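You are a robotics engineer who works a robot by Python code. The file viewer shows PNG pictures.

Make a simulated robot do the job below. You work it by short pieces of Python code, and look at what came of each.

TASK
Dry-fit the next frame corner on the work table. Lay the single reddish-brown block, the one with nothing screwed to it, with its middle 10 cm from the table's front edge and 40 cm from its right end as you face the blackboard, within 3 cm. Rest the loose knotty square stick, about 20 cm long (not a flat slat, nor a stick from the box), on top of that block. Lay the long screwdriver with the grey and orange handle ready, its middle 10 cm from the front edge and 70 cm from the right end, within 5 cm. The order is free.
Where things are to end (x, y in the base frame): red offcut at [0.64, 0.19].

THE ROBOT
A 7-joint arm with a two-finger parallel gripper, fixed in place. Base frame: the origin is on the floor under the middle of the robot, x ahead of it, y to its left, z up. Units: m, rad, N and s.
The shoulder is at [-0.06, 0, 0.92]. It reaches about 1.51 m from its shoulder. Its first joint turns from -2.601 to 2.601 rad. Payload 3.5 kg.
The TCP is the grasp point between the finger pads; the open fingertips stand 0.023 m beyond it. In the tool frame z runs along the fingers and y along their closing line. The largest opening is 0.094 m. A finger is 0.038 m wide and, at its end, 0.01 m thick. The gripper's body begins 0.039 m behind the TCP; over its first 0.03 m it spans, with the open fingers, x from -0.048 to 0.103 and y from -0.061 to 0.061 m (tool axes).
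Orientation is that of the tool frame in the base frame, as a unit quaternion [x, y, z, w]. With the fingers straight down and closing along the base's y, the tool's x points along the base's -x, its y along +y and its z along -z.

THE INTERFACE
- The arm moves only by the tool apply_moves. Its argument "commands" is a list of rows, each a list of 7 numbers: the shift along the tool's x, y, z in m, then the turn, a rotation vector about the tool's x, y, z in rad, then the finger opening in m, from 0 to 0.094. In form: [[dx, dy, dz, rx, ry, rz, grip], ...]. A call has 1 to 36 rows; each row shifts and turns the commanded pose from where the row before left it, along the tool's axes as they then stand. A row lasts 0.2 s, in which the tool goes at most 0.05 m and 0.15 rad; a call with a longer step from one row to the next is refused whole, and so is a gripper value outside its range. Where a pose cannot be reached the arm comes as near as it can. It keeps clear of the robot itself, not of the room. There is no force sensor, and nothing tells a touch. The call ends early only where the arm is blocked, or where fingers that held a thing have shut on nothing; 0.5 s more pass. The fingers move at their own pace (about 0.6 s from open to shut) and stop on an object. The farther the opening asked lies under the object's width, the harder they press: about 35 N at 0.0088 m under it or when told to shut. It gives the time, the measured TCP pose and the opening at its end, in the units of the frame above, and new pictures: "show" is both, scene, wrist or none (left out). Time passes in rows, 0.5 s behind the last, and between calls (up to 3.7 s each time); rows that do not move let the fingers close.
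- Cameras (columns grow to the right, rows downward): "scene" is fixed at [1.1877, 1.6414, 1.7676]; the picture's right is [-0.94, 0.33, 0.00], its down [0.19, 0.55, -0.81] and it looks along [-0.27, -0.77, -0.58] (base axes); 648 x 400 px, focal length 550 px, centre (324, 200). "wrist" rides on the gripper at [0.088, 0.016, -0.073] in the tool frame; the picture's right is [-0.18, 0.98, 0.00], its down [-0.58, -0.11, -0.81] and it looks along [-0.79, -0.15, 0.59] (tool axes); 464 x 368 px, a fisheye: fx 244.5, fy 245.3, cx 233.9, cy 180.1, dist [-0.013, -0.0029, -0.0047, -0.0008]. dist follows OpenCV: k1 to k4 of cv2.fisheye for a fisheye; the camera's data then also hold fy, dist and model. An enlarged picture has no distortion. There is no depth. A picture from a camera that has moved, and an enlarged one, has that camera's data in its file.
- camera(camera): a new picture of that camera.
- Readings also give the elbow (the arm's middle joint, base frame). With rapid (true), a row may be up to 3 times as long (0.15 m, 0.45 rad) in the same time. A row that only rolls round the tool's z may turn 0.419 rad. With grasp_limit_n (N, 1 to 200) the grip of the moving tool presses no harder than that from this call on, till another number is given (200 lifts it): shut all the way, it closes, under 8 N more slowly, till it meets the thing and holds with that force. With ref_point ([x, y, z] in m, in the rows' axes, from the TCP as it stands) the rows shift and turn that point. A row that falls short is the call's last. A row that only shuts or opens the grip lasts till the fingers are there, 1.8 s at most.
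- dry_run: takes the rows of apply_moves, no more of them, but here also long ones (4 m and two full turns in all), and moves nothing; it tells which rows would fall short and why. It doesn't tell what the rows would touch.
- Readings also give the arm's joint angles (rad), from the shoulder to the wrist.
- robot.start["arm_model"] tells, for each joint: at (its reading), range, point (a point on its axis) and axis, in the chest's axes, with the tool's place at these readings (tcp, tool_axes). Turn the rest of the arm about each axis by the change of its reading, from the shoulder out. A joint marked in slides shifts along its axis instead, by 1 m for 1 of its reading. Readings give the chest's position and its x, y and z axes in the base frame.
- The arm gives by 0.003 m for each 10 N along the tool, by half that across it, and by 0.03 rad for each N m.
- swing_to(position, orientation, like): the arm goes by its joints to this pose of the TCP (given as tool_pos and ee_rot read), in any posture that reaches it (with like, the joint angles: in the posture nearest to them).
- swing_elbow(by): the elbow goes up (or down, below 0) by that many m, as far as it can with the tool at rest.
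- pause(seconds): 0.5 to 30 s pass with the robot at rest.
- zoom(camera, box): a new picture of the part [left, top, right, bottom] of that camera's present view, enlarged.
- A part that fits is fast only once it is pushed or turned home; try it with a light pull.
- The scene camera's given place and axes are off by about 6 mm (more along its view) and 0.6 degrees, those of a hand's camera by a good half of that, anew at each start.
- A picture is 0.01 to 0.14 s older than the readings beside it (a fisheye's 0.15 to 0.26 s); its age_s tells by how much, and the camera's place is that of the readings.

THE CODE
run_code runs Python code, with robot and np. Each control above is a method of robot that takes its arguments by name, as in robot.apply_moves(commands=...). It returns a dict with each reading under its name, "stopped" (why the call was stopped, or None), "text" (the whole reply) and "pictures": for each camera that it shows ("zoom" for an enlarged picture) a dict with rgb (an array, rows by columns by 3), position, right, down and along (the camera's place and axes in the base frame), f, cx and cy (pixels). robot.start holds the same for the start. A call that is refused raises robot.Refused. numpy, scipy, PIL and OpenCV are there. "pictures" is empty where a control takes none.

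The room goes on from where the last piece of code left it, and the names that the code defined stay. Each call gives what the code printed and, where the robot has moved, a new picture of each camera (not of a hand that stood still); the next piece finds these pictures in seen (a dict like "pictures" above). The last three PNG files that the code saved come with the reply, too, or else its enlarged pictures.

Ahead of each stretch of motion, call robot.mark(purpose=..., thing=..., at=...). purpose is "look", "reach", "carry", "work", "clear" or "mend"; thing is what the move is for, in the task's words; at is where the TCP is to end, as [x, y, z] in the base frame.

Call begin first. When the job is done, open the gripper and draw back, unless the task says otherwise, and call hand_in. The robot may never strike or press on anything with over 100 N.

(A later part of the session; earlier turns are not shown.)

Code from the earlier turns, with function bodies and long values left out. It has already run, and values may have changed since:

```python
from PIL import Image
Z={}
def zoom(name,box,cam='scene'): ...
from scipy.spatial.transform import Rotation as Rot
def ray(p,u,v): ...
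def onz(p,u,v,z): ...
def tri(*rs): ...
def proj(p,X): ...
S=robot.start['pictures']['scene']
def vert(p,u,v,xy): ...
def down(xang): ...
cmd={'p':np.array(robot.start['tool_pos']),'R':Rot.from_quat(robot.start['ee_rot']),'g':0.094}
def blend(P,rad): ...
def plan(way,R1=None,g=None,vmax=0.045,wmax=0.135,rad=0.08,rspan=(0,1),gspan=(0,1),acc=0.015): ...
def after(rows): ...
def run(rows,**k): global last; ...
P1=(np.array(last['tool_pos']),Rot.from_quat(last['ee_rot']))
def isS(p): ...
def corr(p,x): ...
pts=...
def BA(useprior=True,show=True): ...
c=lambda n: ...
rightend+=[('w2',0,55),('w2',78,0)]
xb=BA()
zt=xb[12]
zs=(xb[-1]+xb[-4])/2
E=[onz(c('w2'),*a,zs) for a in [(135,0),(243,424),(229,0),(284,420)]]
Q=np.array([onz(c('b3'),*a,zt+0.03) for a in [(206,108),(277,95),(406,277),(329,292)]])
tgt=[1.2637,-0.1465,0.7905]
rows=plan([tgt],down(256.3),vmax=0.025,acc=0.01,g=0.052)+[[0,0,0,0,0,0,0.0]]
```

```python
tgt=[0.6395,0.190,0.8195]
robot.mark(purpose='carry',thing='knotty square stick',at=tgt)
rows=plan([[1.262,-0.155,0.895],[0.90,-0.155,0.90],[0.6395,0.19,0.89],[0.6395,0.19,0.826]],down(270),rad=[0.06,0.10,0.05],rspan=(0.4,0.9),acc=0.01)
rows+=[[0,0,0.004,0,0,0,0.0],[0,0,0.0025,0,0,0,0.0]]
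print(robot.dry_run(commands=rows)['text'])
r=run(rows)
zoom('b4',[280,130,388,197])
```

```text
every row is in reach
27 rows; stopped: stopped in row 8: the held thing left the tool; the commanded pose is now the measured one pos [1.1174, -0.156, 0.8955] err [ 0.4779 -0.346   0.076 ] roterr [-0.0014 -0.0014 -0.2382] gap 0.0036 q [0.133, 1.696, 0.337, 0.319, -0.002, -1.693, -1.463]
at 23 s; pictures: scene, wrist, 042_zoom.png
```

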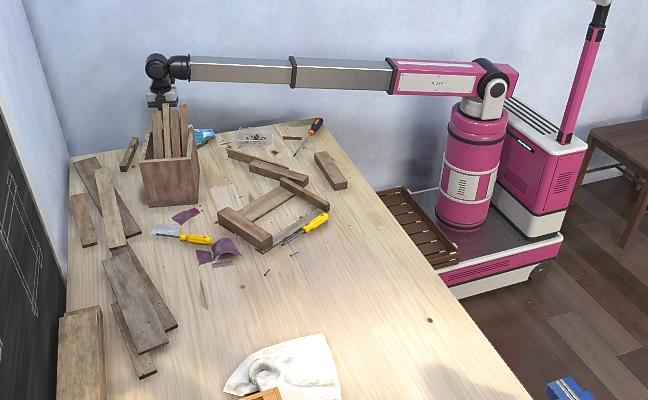

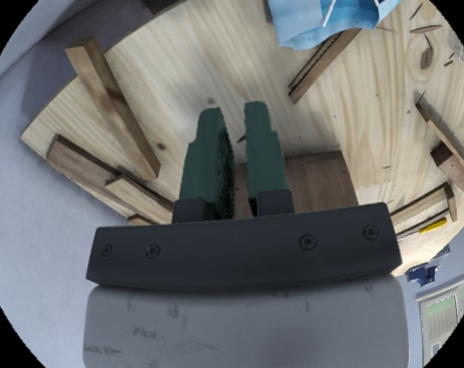

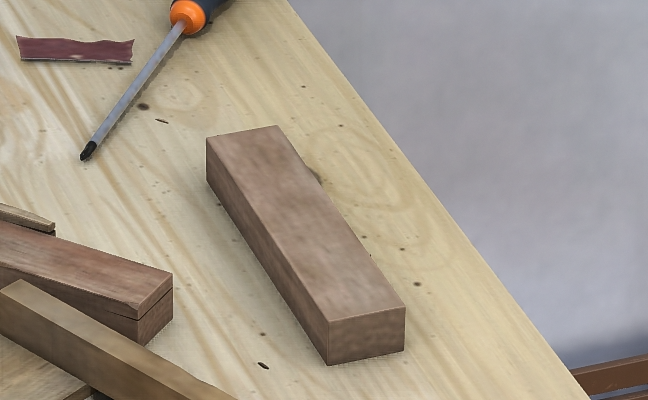

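```python
print(r['text']); print(np.array(rows[:9]))
cmd['p']=np.array(r['tool_pos']);cmd['R']=Rot.from_quat(r['ee_rot']);cmd['g']=0.0036
Z['W3']=seen['wrist']
zoom('s4',[75,115,183,182]); zoom('w3',[30,20,210,200],'wrist'); zoom('w3f',[160,80,310,230],'wrist')
```

```text
clock: 23.1
tool_pos: [1.1174, -0.156, 0.8955]
ee_rot: [-0.618, 0.786, -0.001, 0.0]
finger_gap: 0.0036
joint angles: [0.133, 1.696, 0.337, 0.319, -0.002, -1.693, -1.463]
elbow: [1.0175, -0.1434, 1.0586]
joints allow a turn about the tool's z of: [4.363, -1.396]
chest position: [-0.0602, -0.0003, 0.9188]
chest axes: [[1.0, 0.0, 0.0], [0.0, 1.0, 0.0001], [0.0, -0.0001, 1.0]]
stopped in row 8: the held thing left the tool; the commanded pose is now the measured one
[[ 0.0004 -0.     -0.0049  0.      0.      0.      0.    ]
 [ 0.0012 -0.0001 -0.0147  0.      0.      0.      0.    ]
 [ 0.002  -0.0001 -0.0245  0.      0.      0.      0.    ]
 [ 0.0043  0.0061 -0.0333  0.      0.      0.      0.    ]
 [ 0.0101  0.0327 -0.0256  0.      0.      0.      0.    ]
 [ 0.0106  0.0428 -0.0026  0.      0.      0.      0.    ]
 [ 0.0105  0.043  -0.0006  0.      0.      0.      0.    ]
 [ 0.0105  0.043  -0.0006  0.      0.      0.      0.    ]
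 [ 0.0105  0.043  -0.0006  0.      0.      0.      0.    ]]
at 23 s; pictures: 044_zoom.png, 045_zoom.png, 046_zoom.png
```

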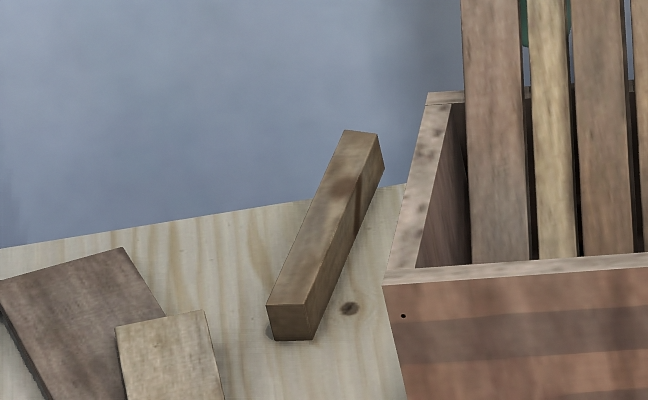

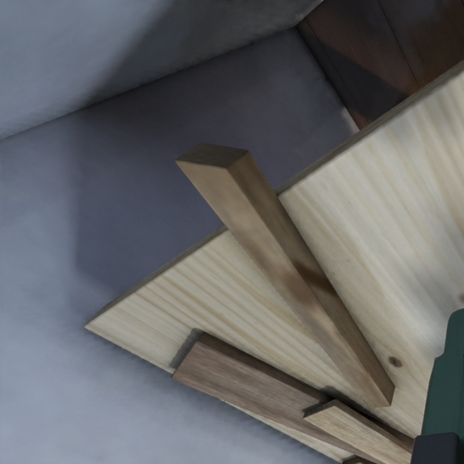

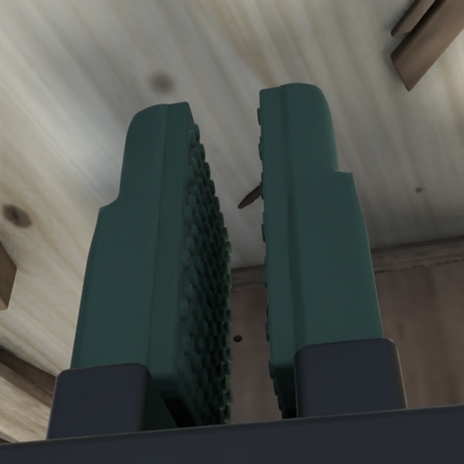

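```python
import os
print(sorted(os.listdir('.')))
rr=robot.camera(camera='wrist'); print(rr['text'])
def toolpt(p,u,v,T,R,z=0.023):
    o,d=ray(p,u,v); o=R.inv().apply(o-T); d=R.inv().apply(d); return o+d*(z-o[2])/d[2]
T3=np.array(r['tool_pos']);R3=Rot.from_quat(r['ee_rot'])
print('now',toolpt(c('w3f'),188,102,T3,R3),toolpt(c('w3f'),260,89,T3,R3))
print('0.0853',toolpt(c('w1f'),100,220,*P1),toolpt(c('w1f'),348,180,*P1))
for a,b in [((345,129),(176,160)),((377,133),(225,168)),((384,169),(247,150)),((265,305),(372,406)),((304,304),(390,405)),((312,340),(394,388))]:
    print(tri(ray(c('s4'),*a),ray(c('w3'),*b)))
```

```text
['.link', '.mark', '.new', '.shown', 'now.json', 'pics', 'printed.txt']
taken
now [ 0.0154 -0.0066  0.023 ] [0.0157 0.0057 0.023 ]
0.0853 [ 0.014  -0.0454  0.023 ] [0.0145 0.045  0.023 ]
(array([ 1.2416, -0.2477,  0.7878]), [0.0004, 0.0004])
(array([ 1.2239, -0.2362,  0.7878]), [0.0006, 0.0006])
(array([ 1.2246, -0.2365,  0.7629]), [0.0008, 0.0008])
(array([ 1.297 , -0.0573,  0.785 ]), [0.0011, 0.0011])
(array([ 1.2777, -0.0524,  0.7855]), [0.0004, 0.0004])
(array([ 1.2785, -0.0511,  0.763 ]), [0.0012, 0.0012])
at 23 s; pictures: none, as the robot has not moved
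```

```python
fs=sorted(os.listdir('pics'));print(fs)
f=[x for x in fs if x.startswith('040') or x.startswith('041') or x.startswith('039') or x.startswith('037')];print(f)
for x in f:
    if 'wrist' in x:
        Image.open('pics/'+x).crop((140,70,340,240)).resize((1000,850),Image.LANCZOS).point(lambda v:min(255,int(255*(v/255)**0.6))).save('g_'+x)
Image.fromarray(Z['s3']['rgb']).crop((220,150,420,360)).resize((800,840),Image.LANCZOS).save('s3big.png')
```

```text
['000_scene.json', '000_scene.png', '000_wrist.json', '000_wrist.png', '001_scene.json', '001_scene.png', '001_wrist.json', '001_wrist.png', '002_zoom.json', '002_zoom.png', '003_zoom.json', '003_zoom.png', '004_zoom.json', '004_zoom.png', '005_zoom.json', '005_zoom.png', '006_zoom.json', '006_zoom.png', '007_zoom.json', '007_zoom.png', '008_zoom.json', '008_zoom.png', '009_zoom.json', '009_zoom.png', '010_zoom.json', '010_zoom.png', '011_zoom.json', '011_zoom.png', '012_zoom.json', '012_zoom.png', '013_zoom.json', '013_zoom.png', '014_zoom.json', '014_zoom.png', '015_zoom.json', '015_zoom.png', '018_scene.json', '018_scene.png', '018_wrist.json', '018_wrist.png', '019_zoom.json', '019_zoom.png', '020_zoom.json', '020_zoom.png', '021_zoom.json', '021_zoom.png', '023_scene.json', '023_scene.png', '023_wrist.json', '023_wrist.png', '024_zoom.json', '024_zoom.png', '027_scene.json', '027_scene.png', '027_wrist.json', '027_wrist.png', '028_zoom.json', '028_zoom.png', '030_scene.json', '030_scene.png', '030_wrist.json', '030_wrist.png', '033_scene.json', '033_scene.png', '033_wrist.json', '033_wrist.png', '034_zoom.json', '034_zoom.png', '035_zoom.json', '035_zoom.png', '036_zoom.json', '036_zoom.png', '038_zoom.json', '038_zoom.png', '039_scene.json', '039_scene.png', '039_wrist.json', '039_wrist.png', '042_zoom.json',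 '042_zoom.png', '043_scene.json', '043_scene.png', '043_wrist.json', '043_wrist.png', '044_zoom.json', '044_zoom.png', '045_zoom.json', '045_zoom.png', '046_zoom.json', '046_zoom.png', '047_wrist.json', '047_wrist.png']
['039_scene.json', '039_scene.png', '039_wrist.json', '039_wrist.png']
Traceback (most recent call last):
  File "code23", line 5, in <module>
    Image.open('pics/'+x).crop((140,70,340,240)).resize((1000,850),Image.LANCZOS).point(lambda v:min(255,int(255*(v/255)**0.6))).save('g_'+x)
    ~~~~~~~~~~^^^^^^^^^^^
PIL.UnidentifiedImageError: cannot identify image file 'pics/039_wrist.json'
at 23 s; pictures: none, as the robot has not moved
```

```python
Image.open('pics/039_wrist.png').convert('RGB').crop((140,70,340,240)).resize((1000,850),Image.LANCZOS).point(lambda v:min(255,int(255*(v/255)**0.6))).save('g39.png')
Image.fromarray(Z['s3']['rgb']).crop((220,150,420,360)).resize((800,840),Image.LANCZOS).save('s3big.png')
Image.open('pics/027_wrist.png').convert('RGB').crop((140,70,340,240)).resize((1000,850),Image.LANCZOS).point(lambda v:min(255,int(255*(v/255)**0.6))).save('g27.png')
```

```text
at 23 s; pictures: g39.png, s3big.png, g27.png
```

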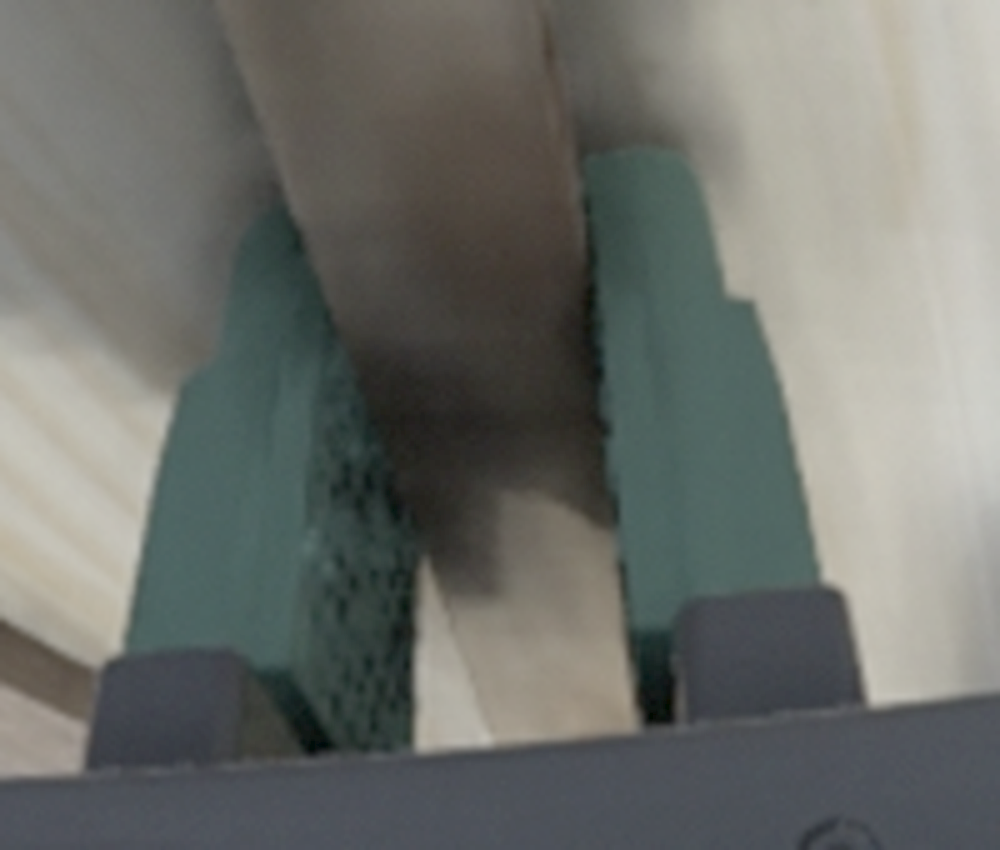

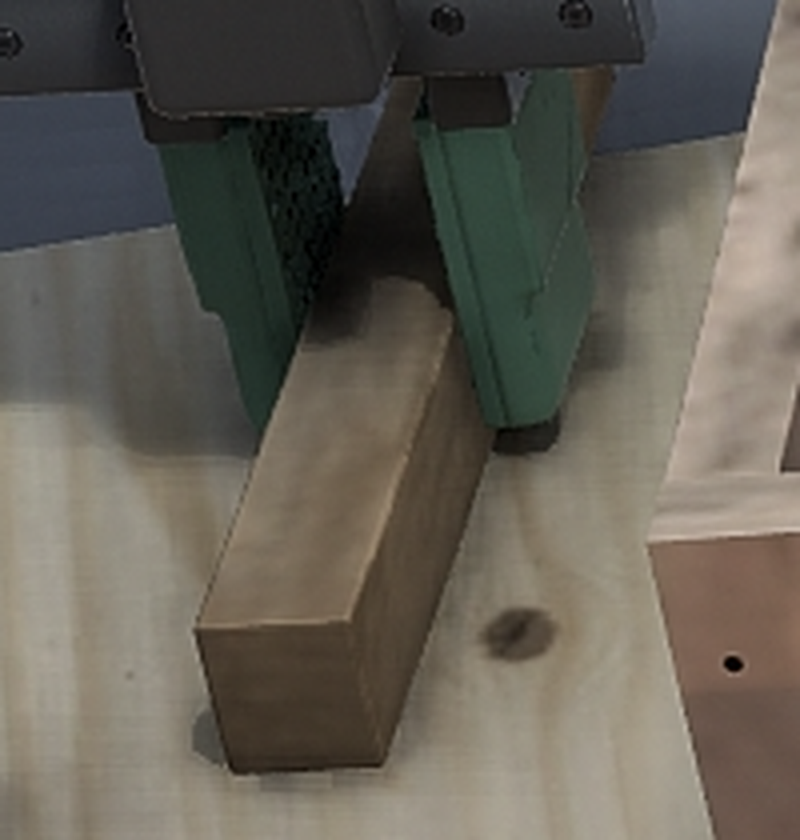

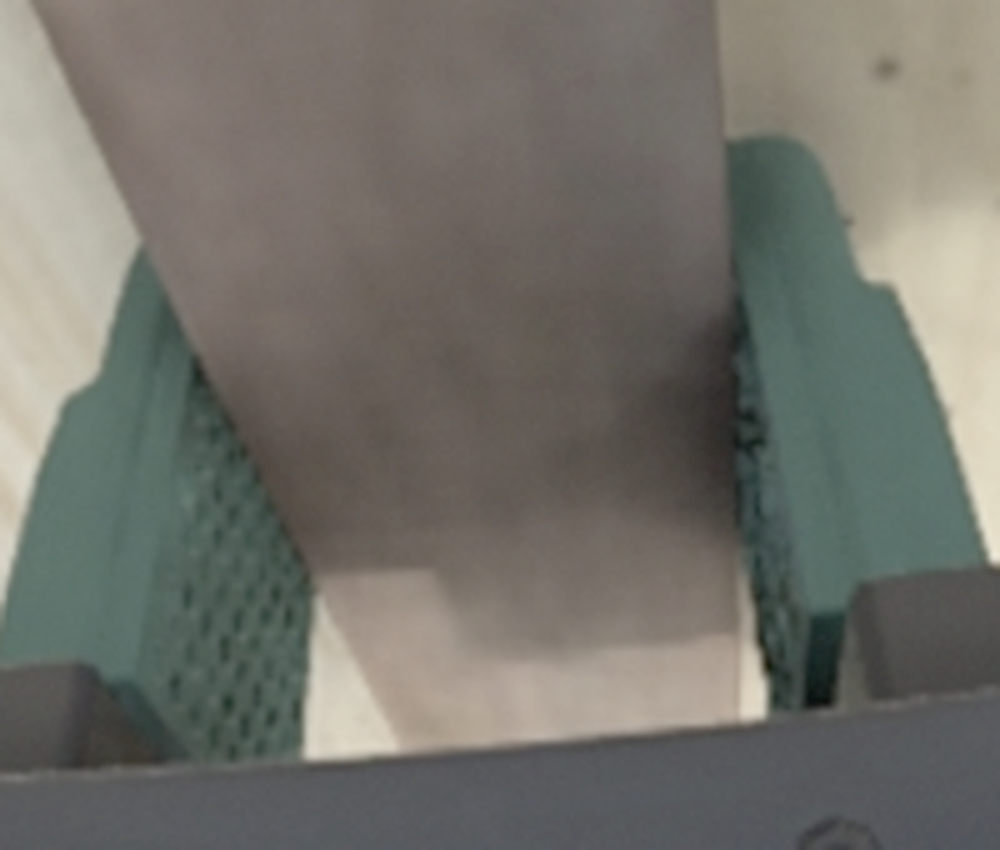

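```python
def run(rows,**k):
    global last
    r=robot.apply_moves(commands=rows,**k); cmd['p'],cmd['R'],cmd['g']=after(rows); last=r
    print(len(rows),'rows; stopped:',r['stopped'],'pos',r['tool_pos'],'err',np.array(r['tool_pos'])-cmd['p'],'roterr',(Rot.from_quat(r['ee_rot'])*cmd['R'].inv()).as_rotvec(),'gap',r['finger_gap'],'q',r['joint angles'])
    if r['stopped']: cmd['p']=np.array(r['tool_pos']);cmd['R']=Rot.from_quat(r['ee_rot'])
    return r
tgt=[1.2602,-0.1480,0.790]
robot.mark(purpose='mend',thing='knotty square stick',at=tgt)
cmd['g']=0.02
rows=plan([[1.2602,-0.148,0.875],tgt],down(253.7),g=0.056,gspan=(0,0.3),rspan=(0,0.7),vmax=0.04,acc=0.009,rad=0.05)+[[0,0,0,0,0,0,0.056],[0,0,0,0,0,0,0.0122]]
r=run(rows,grasp_limit_n=45)
zoom('s5',[75,115,183,182]); zoom('w5',[160,60,310,210],'wrist')
```

```text
12 rows; stopped: None pos [1.2606, -0.15, 0.7893] err [ 0.0004 -0.002  -0.0007] roterr [-0.0012  0.0016 -0.0049] gap 0.0215 q [0.112, 1.602, 0.403, 0.386, -0.002, -1.604, -1.395]
at 26 s; pictures: scene, wrist, 049_zoom.png, 050_zoom.png
```

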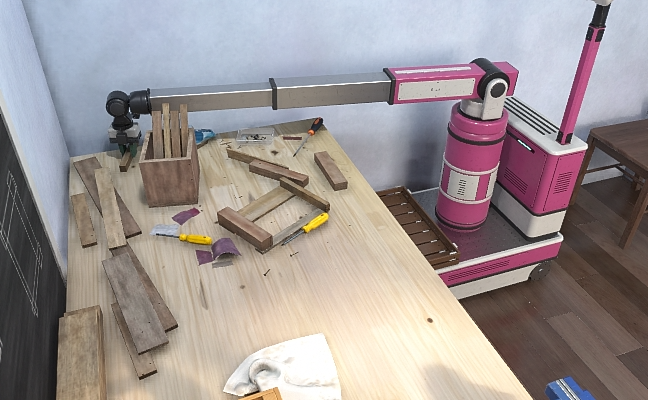

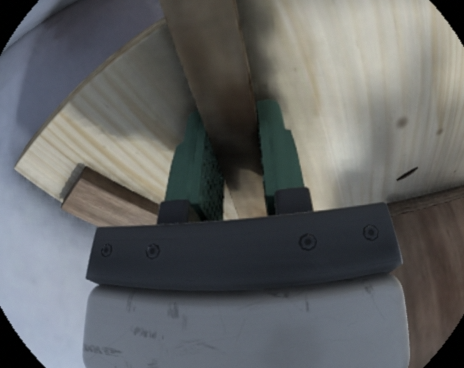

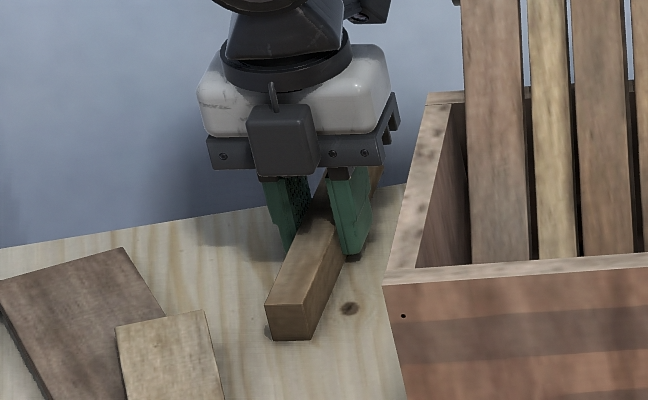

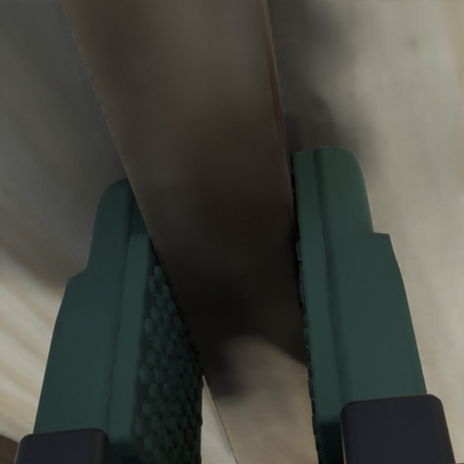

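```python
robot.mark(purpose='carry',thing='knotty square stick',at=[0.6395,0.189,0.8195])
rows=plan([[1.2602,-0.149,0.82]],vmax=0.012,acc=0.006)
r=run(rows)
zoom('s6',[75,115,183,182]); zoom('w6',[160,60,310,210],'wrist')
```

```text
5 rows; stopped: None pos [1.2612, -0.1518, 0.8213] err [ 0.001  -0.0028  0.0013] roterr [-0.0012  0.0016 -0.0049] gap 0.0213 q [0.113, 1.627, 0.405, 0.387, -0.002, -1.627, -1.396]
at 27 s; pictures: scene, wrist, 053_zoom.png, 054_zoom.png
```

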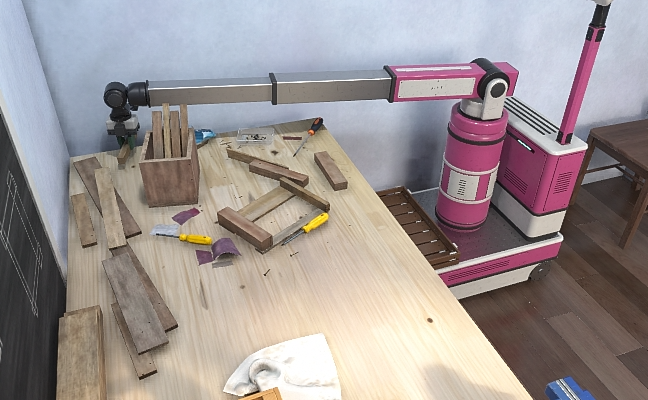

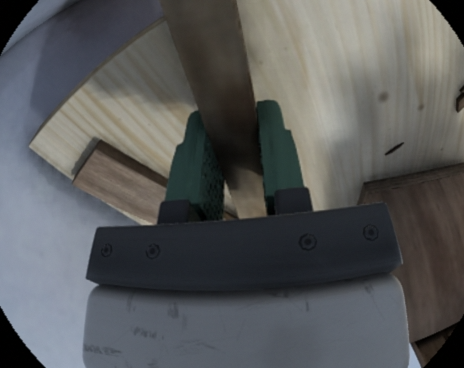

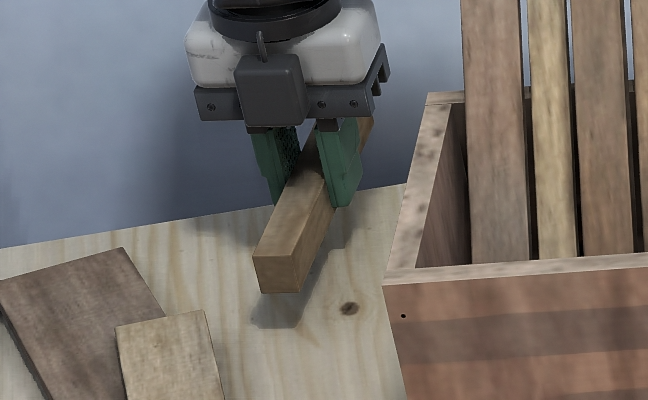

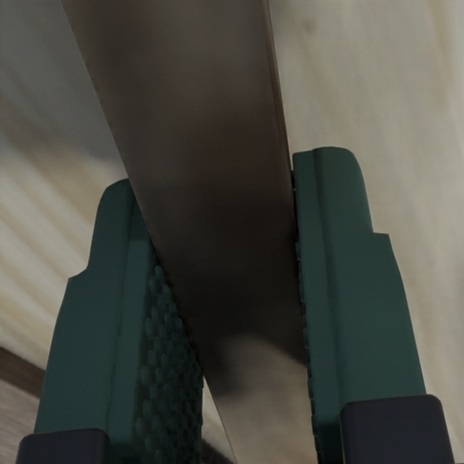

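```python
g=cmd['g']
rows=plan([[1.255,-0.155,0.89],[0.90,-0.155,0.895],[0.6395,0.189,0.885],[0.6395,0.189,0.826]],down(270),rad=[0.05,0.10,0.045],rspan=(0.4,0.9),vmax=0.04,acc=0.008)
rows+=[[0,0,0.004,0,0,0,g],[0,0,0.0025,0,0,0,g]]
r=run(rows)
zoom('b4',[280,130,388,197]); zoom('w7',[140,20,330,210],'wrist')
```

```text
29 rows; stopped: None pos [0.6407, 0.1887, 0.8207] err [ 0.0012 -0.0003  0.0012] roterr [-0.0042  0.0042  0.    ] gap 0.0213 q [-0.264, 1.67, 0.103, 0.089, -0.002, -1.677, -1.306]
at 34 s; pictures: scene, wrist, 057_zoom.png, 058_zoom.png
```

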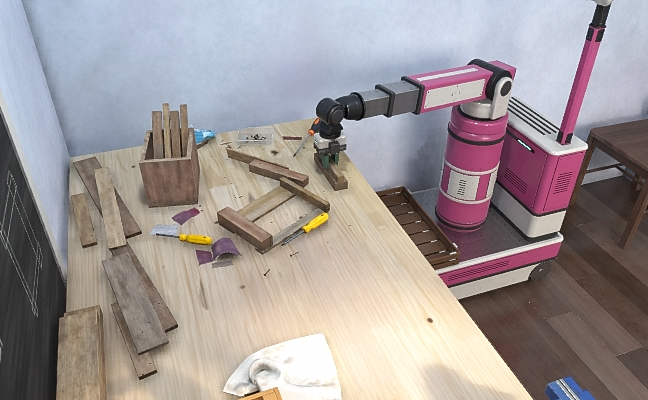

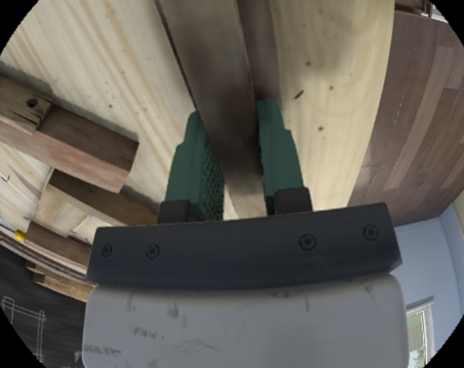

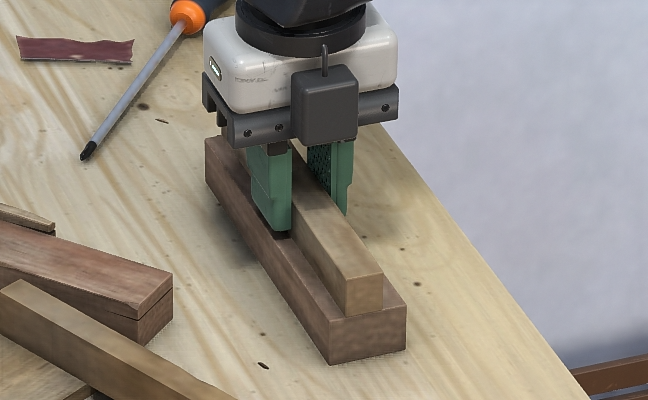

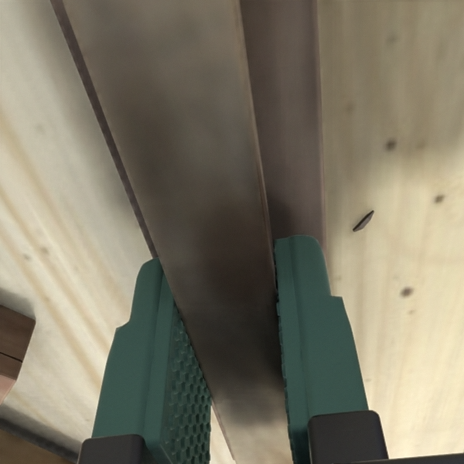

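```python
tip=tri(ray(c('sd'),231,308),ray(c('wl'),270,232))[0]; col=tri(ray(c('sd'),331,173),ray(c('wl'),102,204)); print(tip,col)
col=col[0]; ax=(col-tip)/np.linalg.norm(col-tip)
end=tri(ray(c('sd'),394,77),(tip,ax)); print(end,ax,np.linalg.norm(end[0]-tip),np.linalg.norm(col-tip))
sang=np.degrees(np.arctan2(ax[1],ax[0]))%360; gp=col+ax*0.05; print(sang,gp)
robot.mark(purpose='clear',thing='knotty square stick',at=list(map(float,cmd['p'])))
r=run([[0,0,0,0,0,0,0.05]])
robot.mark(purpose='reach',thing='screwdriver with the grey and orange handle',at=[float(gp[0]),float(gp[1]),0.79])
rows=plan([[0.6395,0.189,0.90],[gp[0],gp[1]+0.04,0.89],[gp[0],gp[1],0.86]],down(sang),g=0.07,rad=[0.04,0.04],rspan=(0.25,0.95),gspan=(0,0.3),acc=0.012)
r=run(rows)
Z['W8']=robot.camera(camera='wrist')['pictures']['wrist']
zoom('b5',[270,100,390,200]); zoom('w8',[130,0,340,210],'wrist')
```

```text
[0.7225 0.0436 0.7651] (array([ 0.6207, -0.0746,  0.775 ]), [0.0004, 0.0004])
(array([ 0.5453, -0.1652,  0.7838]), [0.0022, 0.0022]) [-0.6509 -0.7564  0.0639] 0.27447414996862 0.1562699234995206
229.28734677335822 [ 0.5882 -0.1124  0.7782]
1 rows; stopped: None pos [0.6409, 0.1894, 0.819] err [ 0.0014  0.0004 -0.0005] roterr [ 0.0028  0.0028 -0.0028] gap 0.0505 q [-0.264, 1.67, 0.103, 0.089, 0.003, -1.672, -1.306]
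13 rows; stopped: None pos [0.5903, -0.1129, 0.8596] err [ 0.0021 -0.0005 -0.0004] roterr [ 0.0007 -0.0063 -0.0063] gap 0.0703 q [0.171, 1.742, 0.07, 0.058, 0.002, -1.737, -1.025]
at 38 s; pictures: scene, wrist, 063_zoom.png, 064_zoom.png
```

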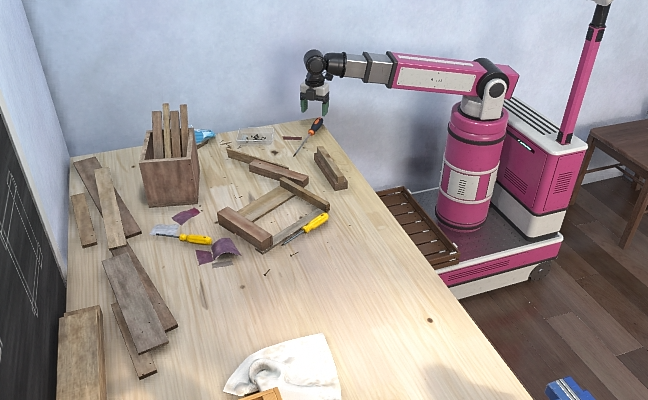

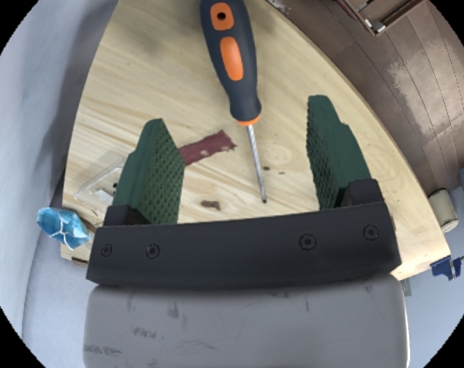

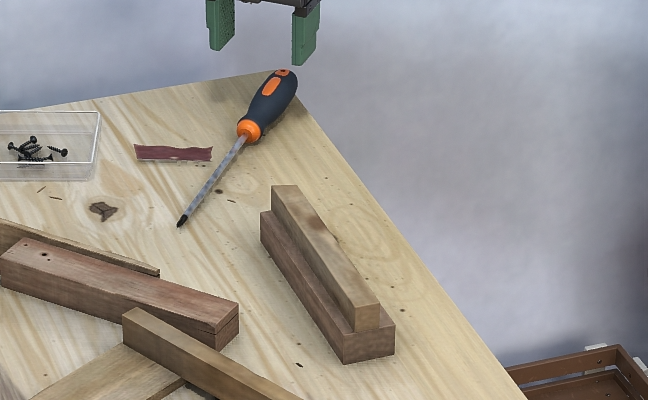

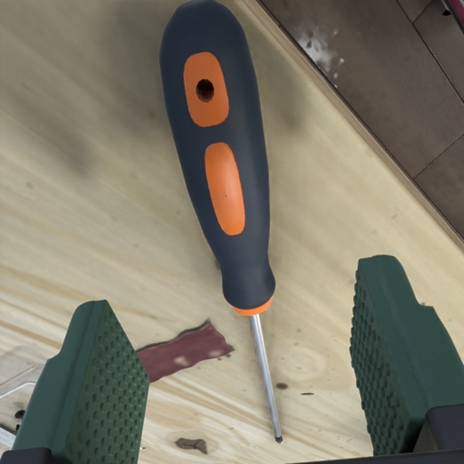

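```python
w=c('w8')
tip=tri(ray(c('sd'),231,308),ray(w,280,443)); print('tip',tip); tip=tip[0]
print('hole',tri(ray(c('sd'),387,75),ray(w,205,90)))
print('patch',tri(ray(c('sd'),361,113),ray(w,233,235)))
mids=[]
for a,b in [((160,60),(246,38)),((165,105),(258,85)),((176,150),(265,135)),((190,200),(269,187)),((207,240),(270,230)),((222,290),(275,281))]:
    A,B=onz(w,*a,0.781),onz(w,*b,0.781); m=(A+B)/2; mids.append(m); print(m,np.linalg.norm(A-B),np.linalg.norm(m-tip),np.degrees(np.arctan2(*(m-tip)[[1,0]]))%360)
e=onz(w,196,0,0.783);print(e,np.linalg.norm(e-tip))
```

```text
tip (array([0.7228, 0.0445, 0.7661]), [0.0001, 0.0001])
hole (array([ 0.5578, -0.1485,  0.7969]), [0.0001, 0.0001])
patch (array([ 0.5883, -0.113 ,  0.7927]), [0.0007, 0.0007])
[ 0.5542 -0.1527  0.781 ] 0.026184375170721114 0.25993242066592 229.4828043183935
[ 0.5617 -0.1442  0.781 ] 0.030286440646550995 0.24864012526796136 229.51414005498853
[ 0.5706 -0.1338  0.781 ] 0.0312504566657891 0.23497620909420427 229.51834503886926
[ 0.5822 -0.1207  0.781 ] 0.03055633917246623 0.21744247870322136 229.5999559042808
[ 0.5931 -0.1072  0.781 ] 0.02654090853848867 0.20014773659580498 229.48513239597216
[ 0.6098 -0.0875  0.781 ] 0.025154713074132837 0.17442378647512635 229.44084254511353
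[ 0.5466 -0.1601  0.783 ] 0.27058101248181426
at 38 s; pictures: none, as the robot has not moved
```

```python
sang=229.5; u=np.array([np.cos(np.radians(sang)),np.sin(np.radians(sang)),0]); gp=tip+0.222*u
tgt=[float(gp[0])-0.0005,float(gp[1]),0.790]; print(tgt)
robot.mark(purpose='reach',thing='screwdriver with the grey and orange handle',at=tgt)
rows=plan([tgt],down(sang),vmax=0.025,acc=0.01,g=0.06)+[[0,0,0,0,0,0,0.02]]
r=run(rows)
zoom('d1',[265,95,373,162]); zoom('w9',[130,0,340,210],'wrist')
```

```text
[0.5781326368804677, -0.12426712573124836, 0.79]
7 rows; stopped: None pos [0.5775, -0.1253, 0.7892] err [-0.0006 -0.001  -0.0008] roterr [ 0.0035 -0.0028 -0.0056] gap 0.0297 q [0.194, 1.635, 0.061, 0.049, 0.003, -1.635, -1.052]
at 40 s; pictures: scene, wrist, 067_zoom.png, 068_zoom.png
```

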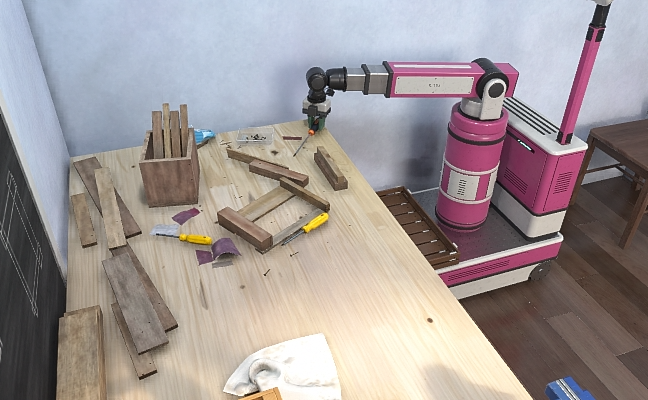

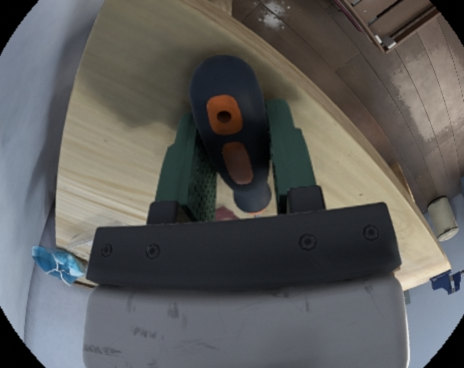

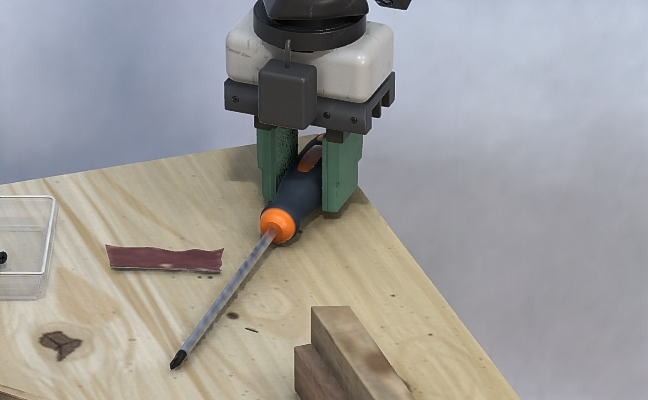

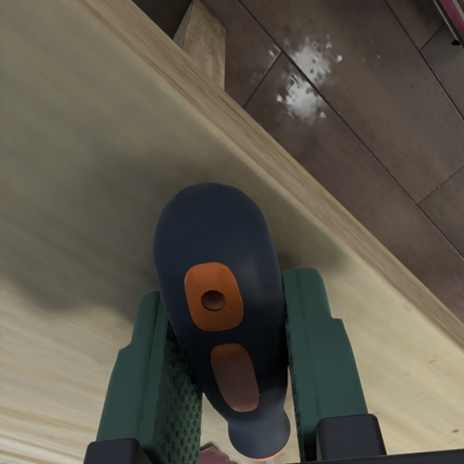

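```python
fin=[0.64,0.408,0.7895]
robot.mark(purpose='carry',thing='screwdriver with the grey and orange handle',at=fin)
p=cmd['p']
rows=plan([[p[0],p[1],0.84],[0.592,-0.095,0.875]],vmax=0.025,acc=0.007,rad=0.03)
r=run(rows)
zoom('d2',[255,80,385,170]); zoom('w10',[130,0,340,210],'wrist')
Tn=np.array(r['tool_pos']); print('tip expected at',proj(c('d2'),tip+Tn-np.array([0.5775,-0.1253,0.7892])))
```

```text
8 rows; stopped: None pos [0.5925, -0.0941, 0.8756] err [0.0005 0.0009 0.0006] roterr [ 0.0008 -0.0018 -0.0056] gap 0.0297 q [0.143, 1.763, 0.072, 0.059, 0.002, -1.763, -1.004]
tip expected at [195.8493 265.3843]
at 42 s; pictures: scene, wrist, 071_zoom.png, 072_zoom.png
```

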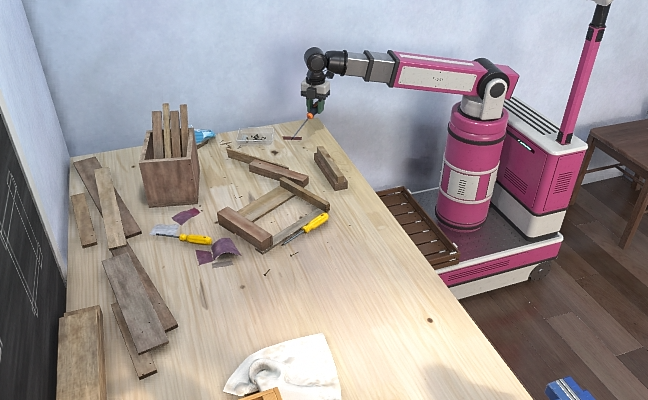

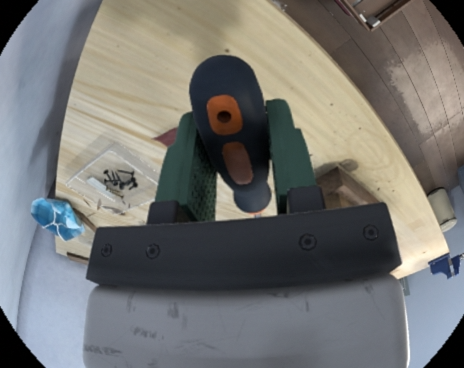

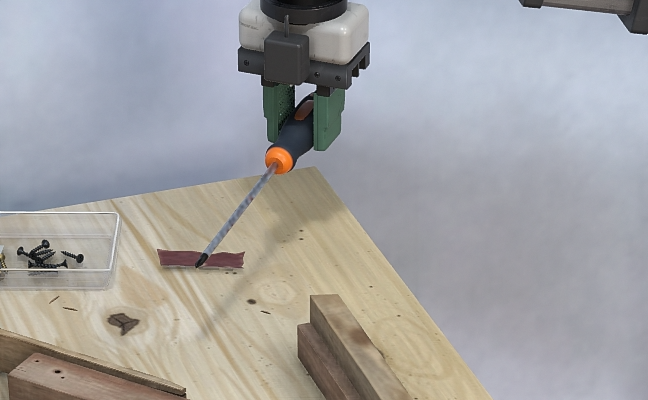

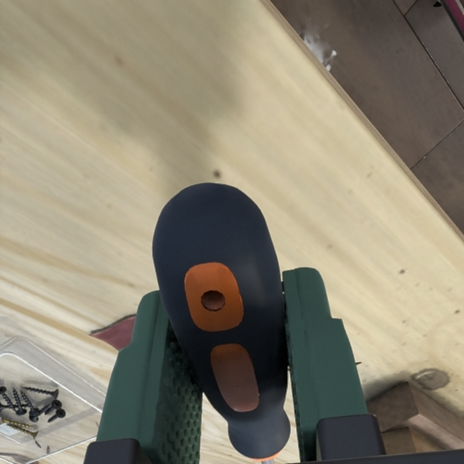

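```python
g=cmd['g']
rows=plan([[0.615,-0.04,0.898],[0.64,0.408,0.895],[0.64,0.408,0.795]],down(270),rad=[0.04,0.05],rspan=(0.05,0.7),vmax=0.04,acc=0.008)
rows+=[[0,0,0.0035,0,0,0,g],[0,0,0.002,0,0,0,g]]
r=run(rows)
zoom('d3',[290,150,440,270]); zoom('w11',[130,0,340,210],'wrist')
```

```text
22 rows; stopped: None pos [0.6427, 0.4093, 0.7895] err [ 0.0027  0.0013 -0.    ] roterr [ 0.0042 -0.0042 -0.0042] gap 0.0297 q [-0.525, 1.623, 0.141, 0.131, 0.003, -1.62, -1.04]
at 47 s; pictures: scene, wrist, 075_zoom.png, 076_zoom.png
```

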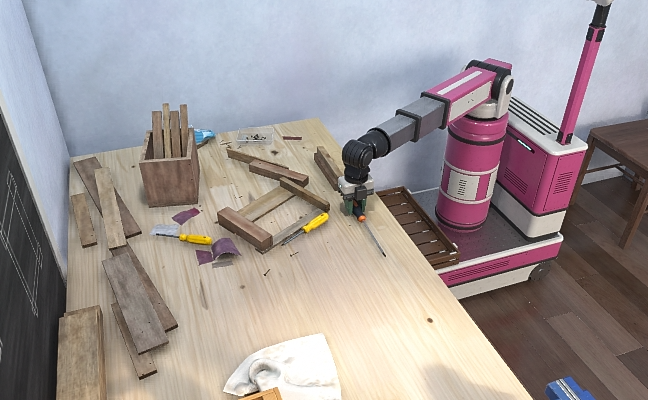

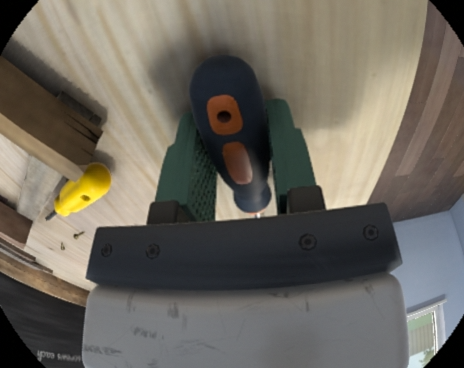

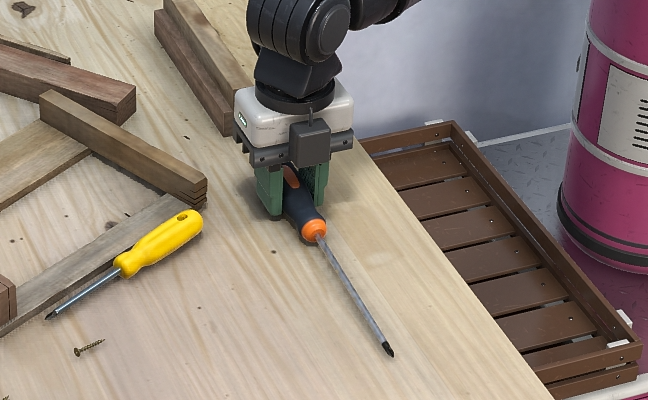

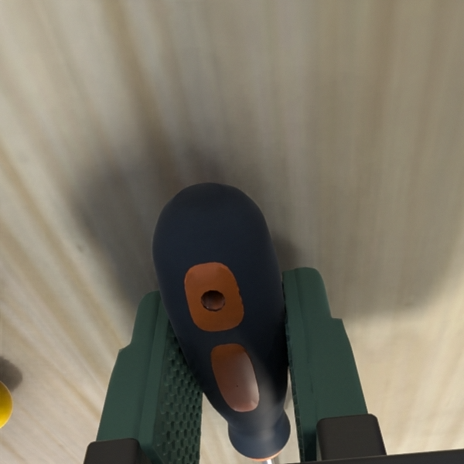

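```python
print(onz(c('d3'),393,356,0.766))
robot.mark(purpose='clear',thing='screwdriver with the grey and orange handle',at=[0.58,0.408,0.98])
r=run([[0,0,0,0,0,0,0.05]])
zoom('d4',[290,150,440,270]); zoom('w12',[130,0,340,210],'wrist')
```

```text
[0.6412 0.6319 0.766 ]
1 rows; stopped: None pos [0.6416, 0.4088, 0.788] err [ 0.0016  0.0008 -0.0015] roterr [ 0.0028 -0.0057 -0.0042] gap 0.0496 q [-0.527, 1.621, 0.141, 0.131, 0.002, -1.618, -1.04]
at 48 s; pictures: scene, wrist, 079_zoom.png, 080_zoom.png
```

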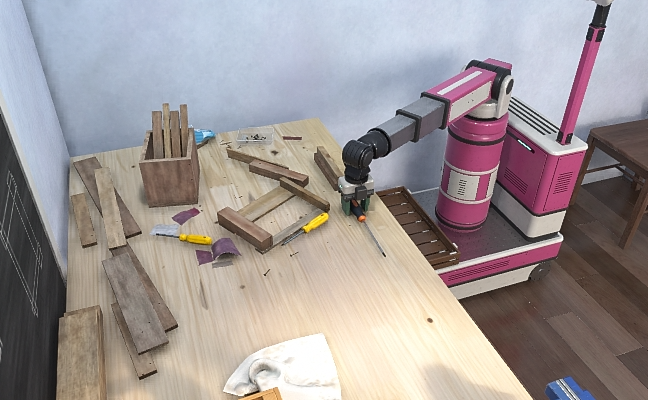

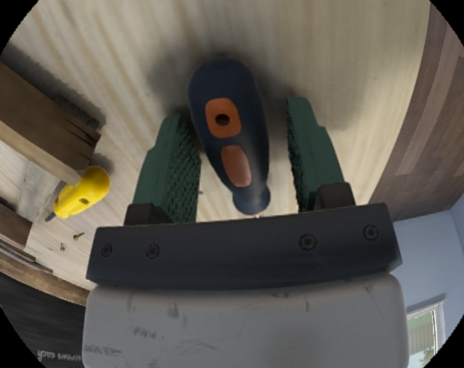

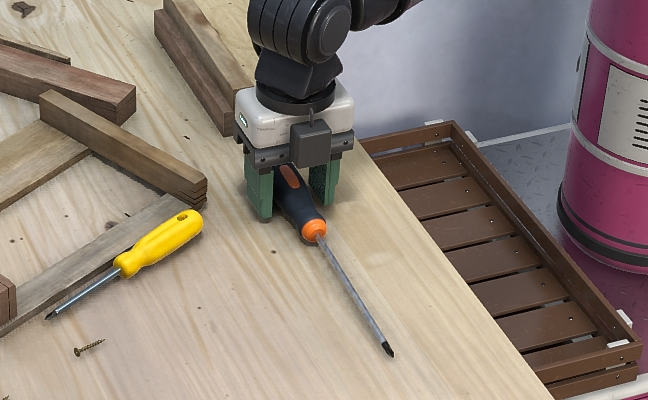

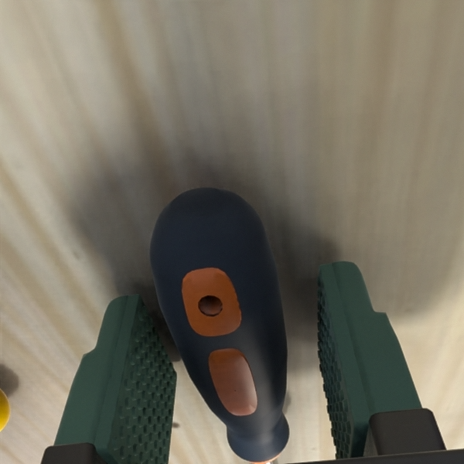

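```python
robot.mark(purpose='clear',thing='screwdriver with the grey and orange handle',at=[0.54,0.408,0.99])
rows=plan([[0.64,0.408,0.92],[0.54,0.408,0.99]],g=0.094,gspan=(0,0.6),rad=0.06,acc=0.012)
r=run(rows)
zoom('f1',[280,135,388,202]); zoom('f2',[310,185,430,265])
a=robot.camera(camera='scene')['pictures']['scene']['rgb'].astype(float); b=S['rgb'].astype(float)
Image.fromarray(np.clip(np.abs(a-b)*3,0,255).astype('uint8')).resize((1296,800)).save('diff.png')
Image.fromarray(Z['f1']['rgb']).save('f1.png');Image.fromarray(Z['f2']['rgb']).save('f2.png')
```

```text
10 rows; stopped: None pos [0.5427, 0.4099, 0.9899] err [ 0.0027  0.0019 -0.0001] roterr [-0.0028 -0.0057 -0.0057] gap 0.0935 q [-0.597, 1.892, 0.119, 0.108, -0.003, -1.888, -0.97]
at 50 s; pictures: scene, wrist, diff.png, f1.png, f2.png
```

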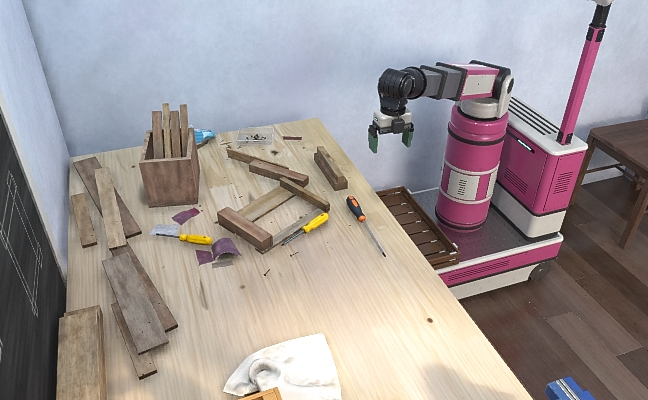

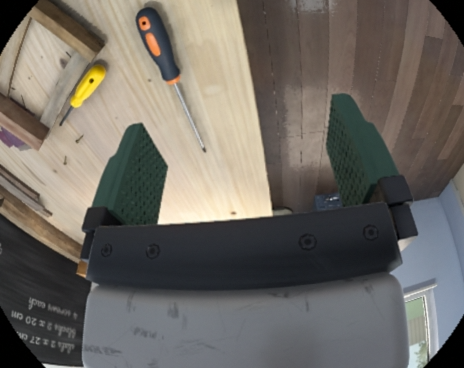

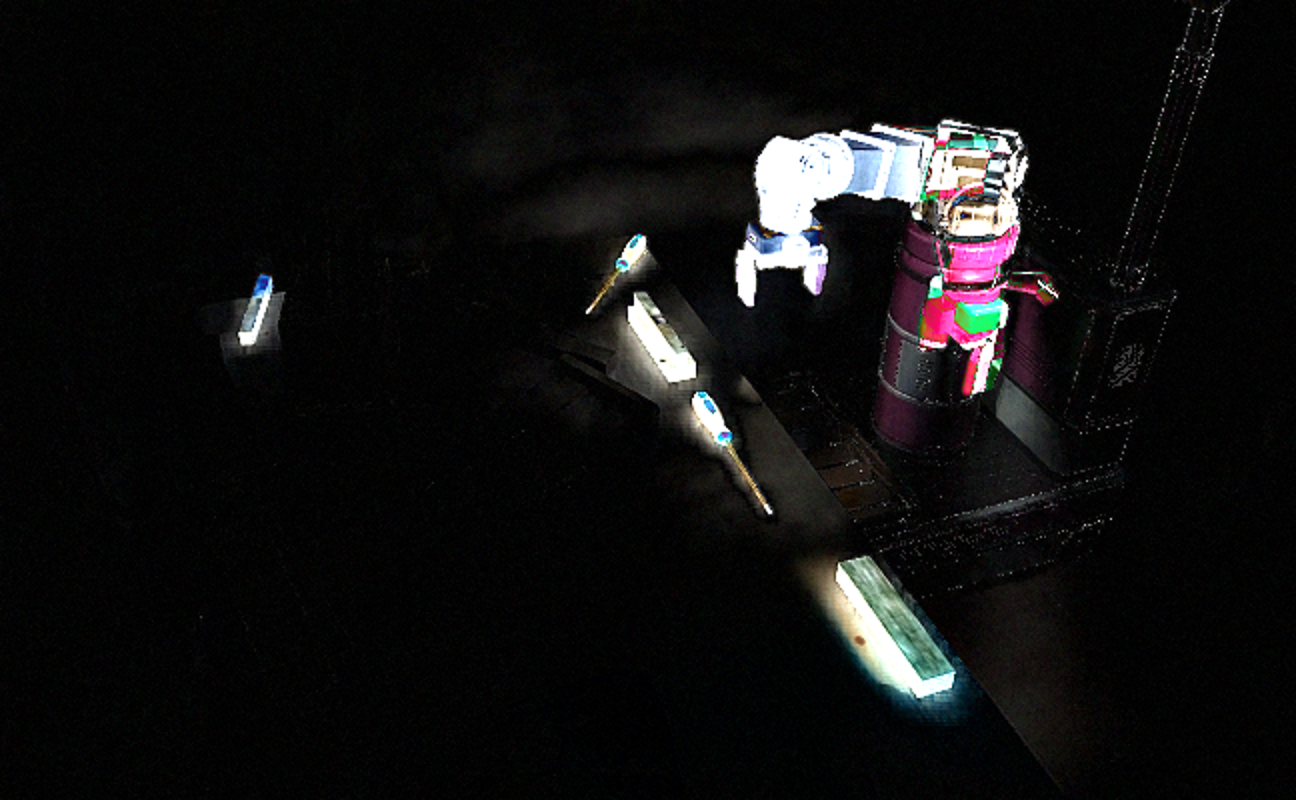

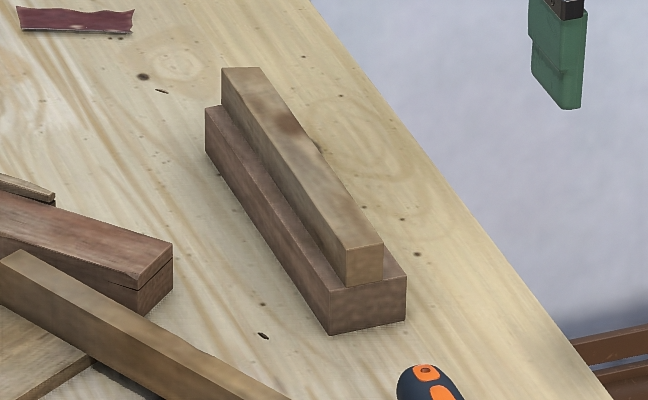

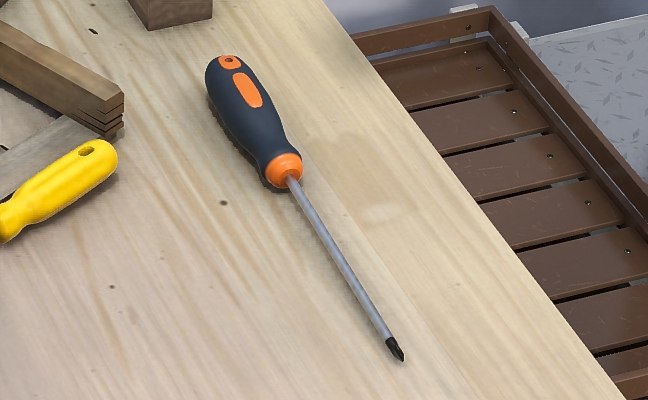

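```python
wf=corr(seen['wrist'],xb)
t=tri(ray(c('f2'),403,361),ray(wf,205,152))[0]; e=onz(wf,145,8,0.783); m=(t+e)/2
bm=(onz(c('f1'),205,108,zt+.03)+onz(c('f1'),407,277,zt+.03))/2
for n,x in (('block',bm),('screwdriver',m)): print(n,x,'from front',round(x[0]-xb[13],3),'from right end',round(x[1]-xb[14],3))
```

```text
block [0.6388 0.1894 0.7927] from front 0.098 from right end 0.404
screwdriver [0.64   0.4966 0.774 ] from front 0.099 from right end 0.711
at 50 s; pictures: none, as the robot has not moved
```

Request:
hand_in()

```text
Handed in.
```

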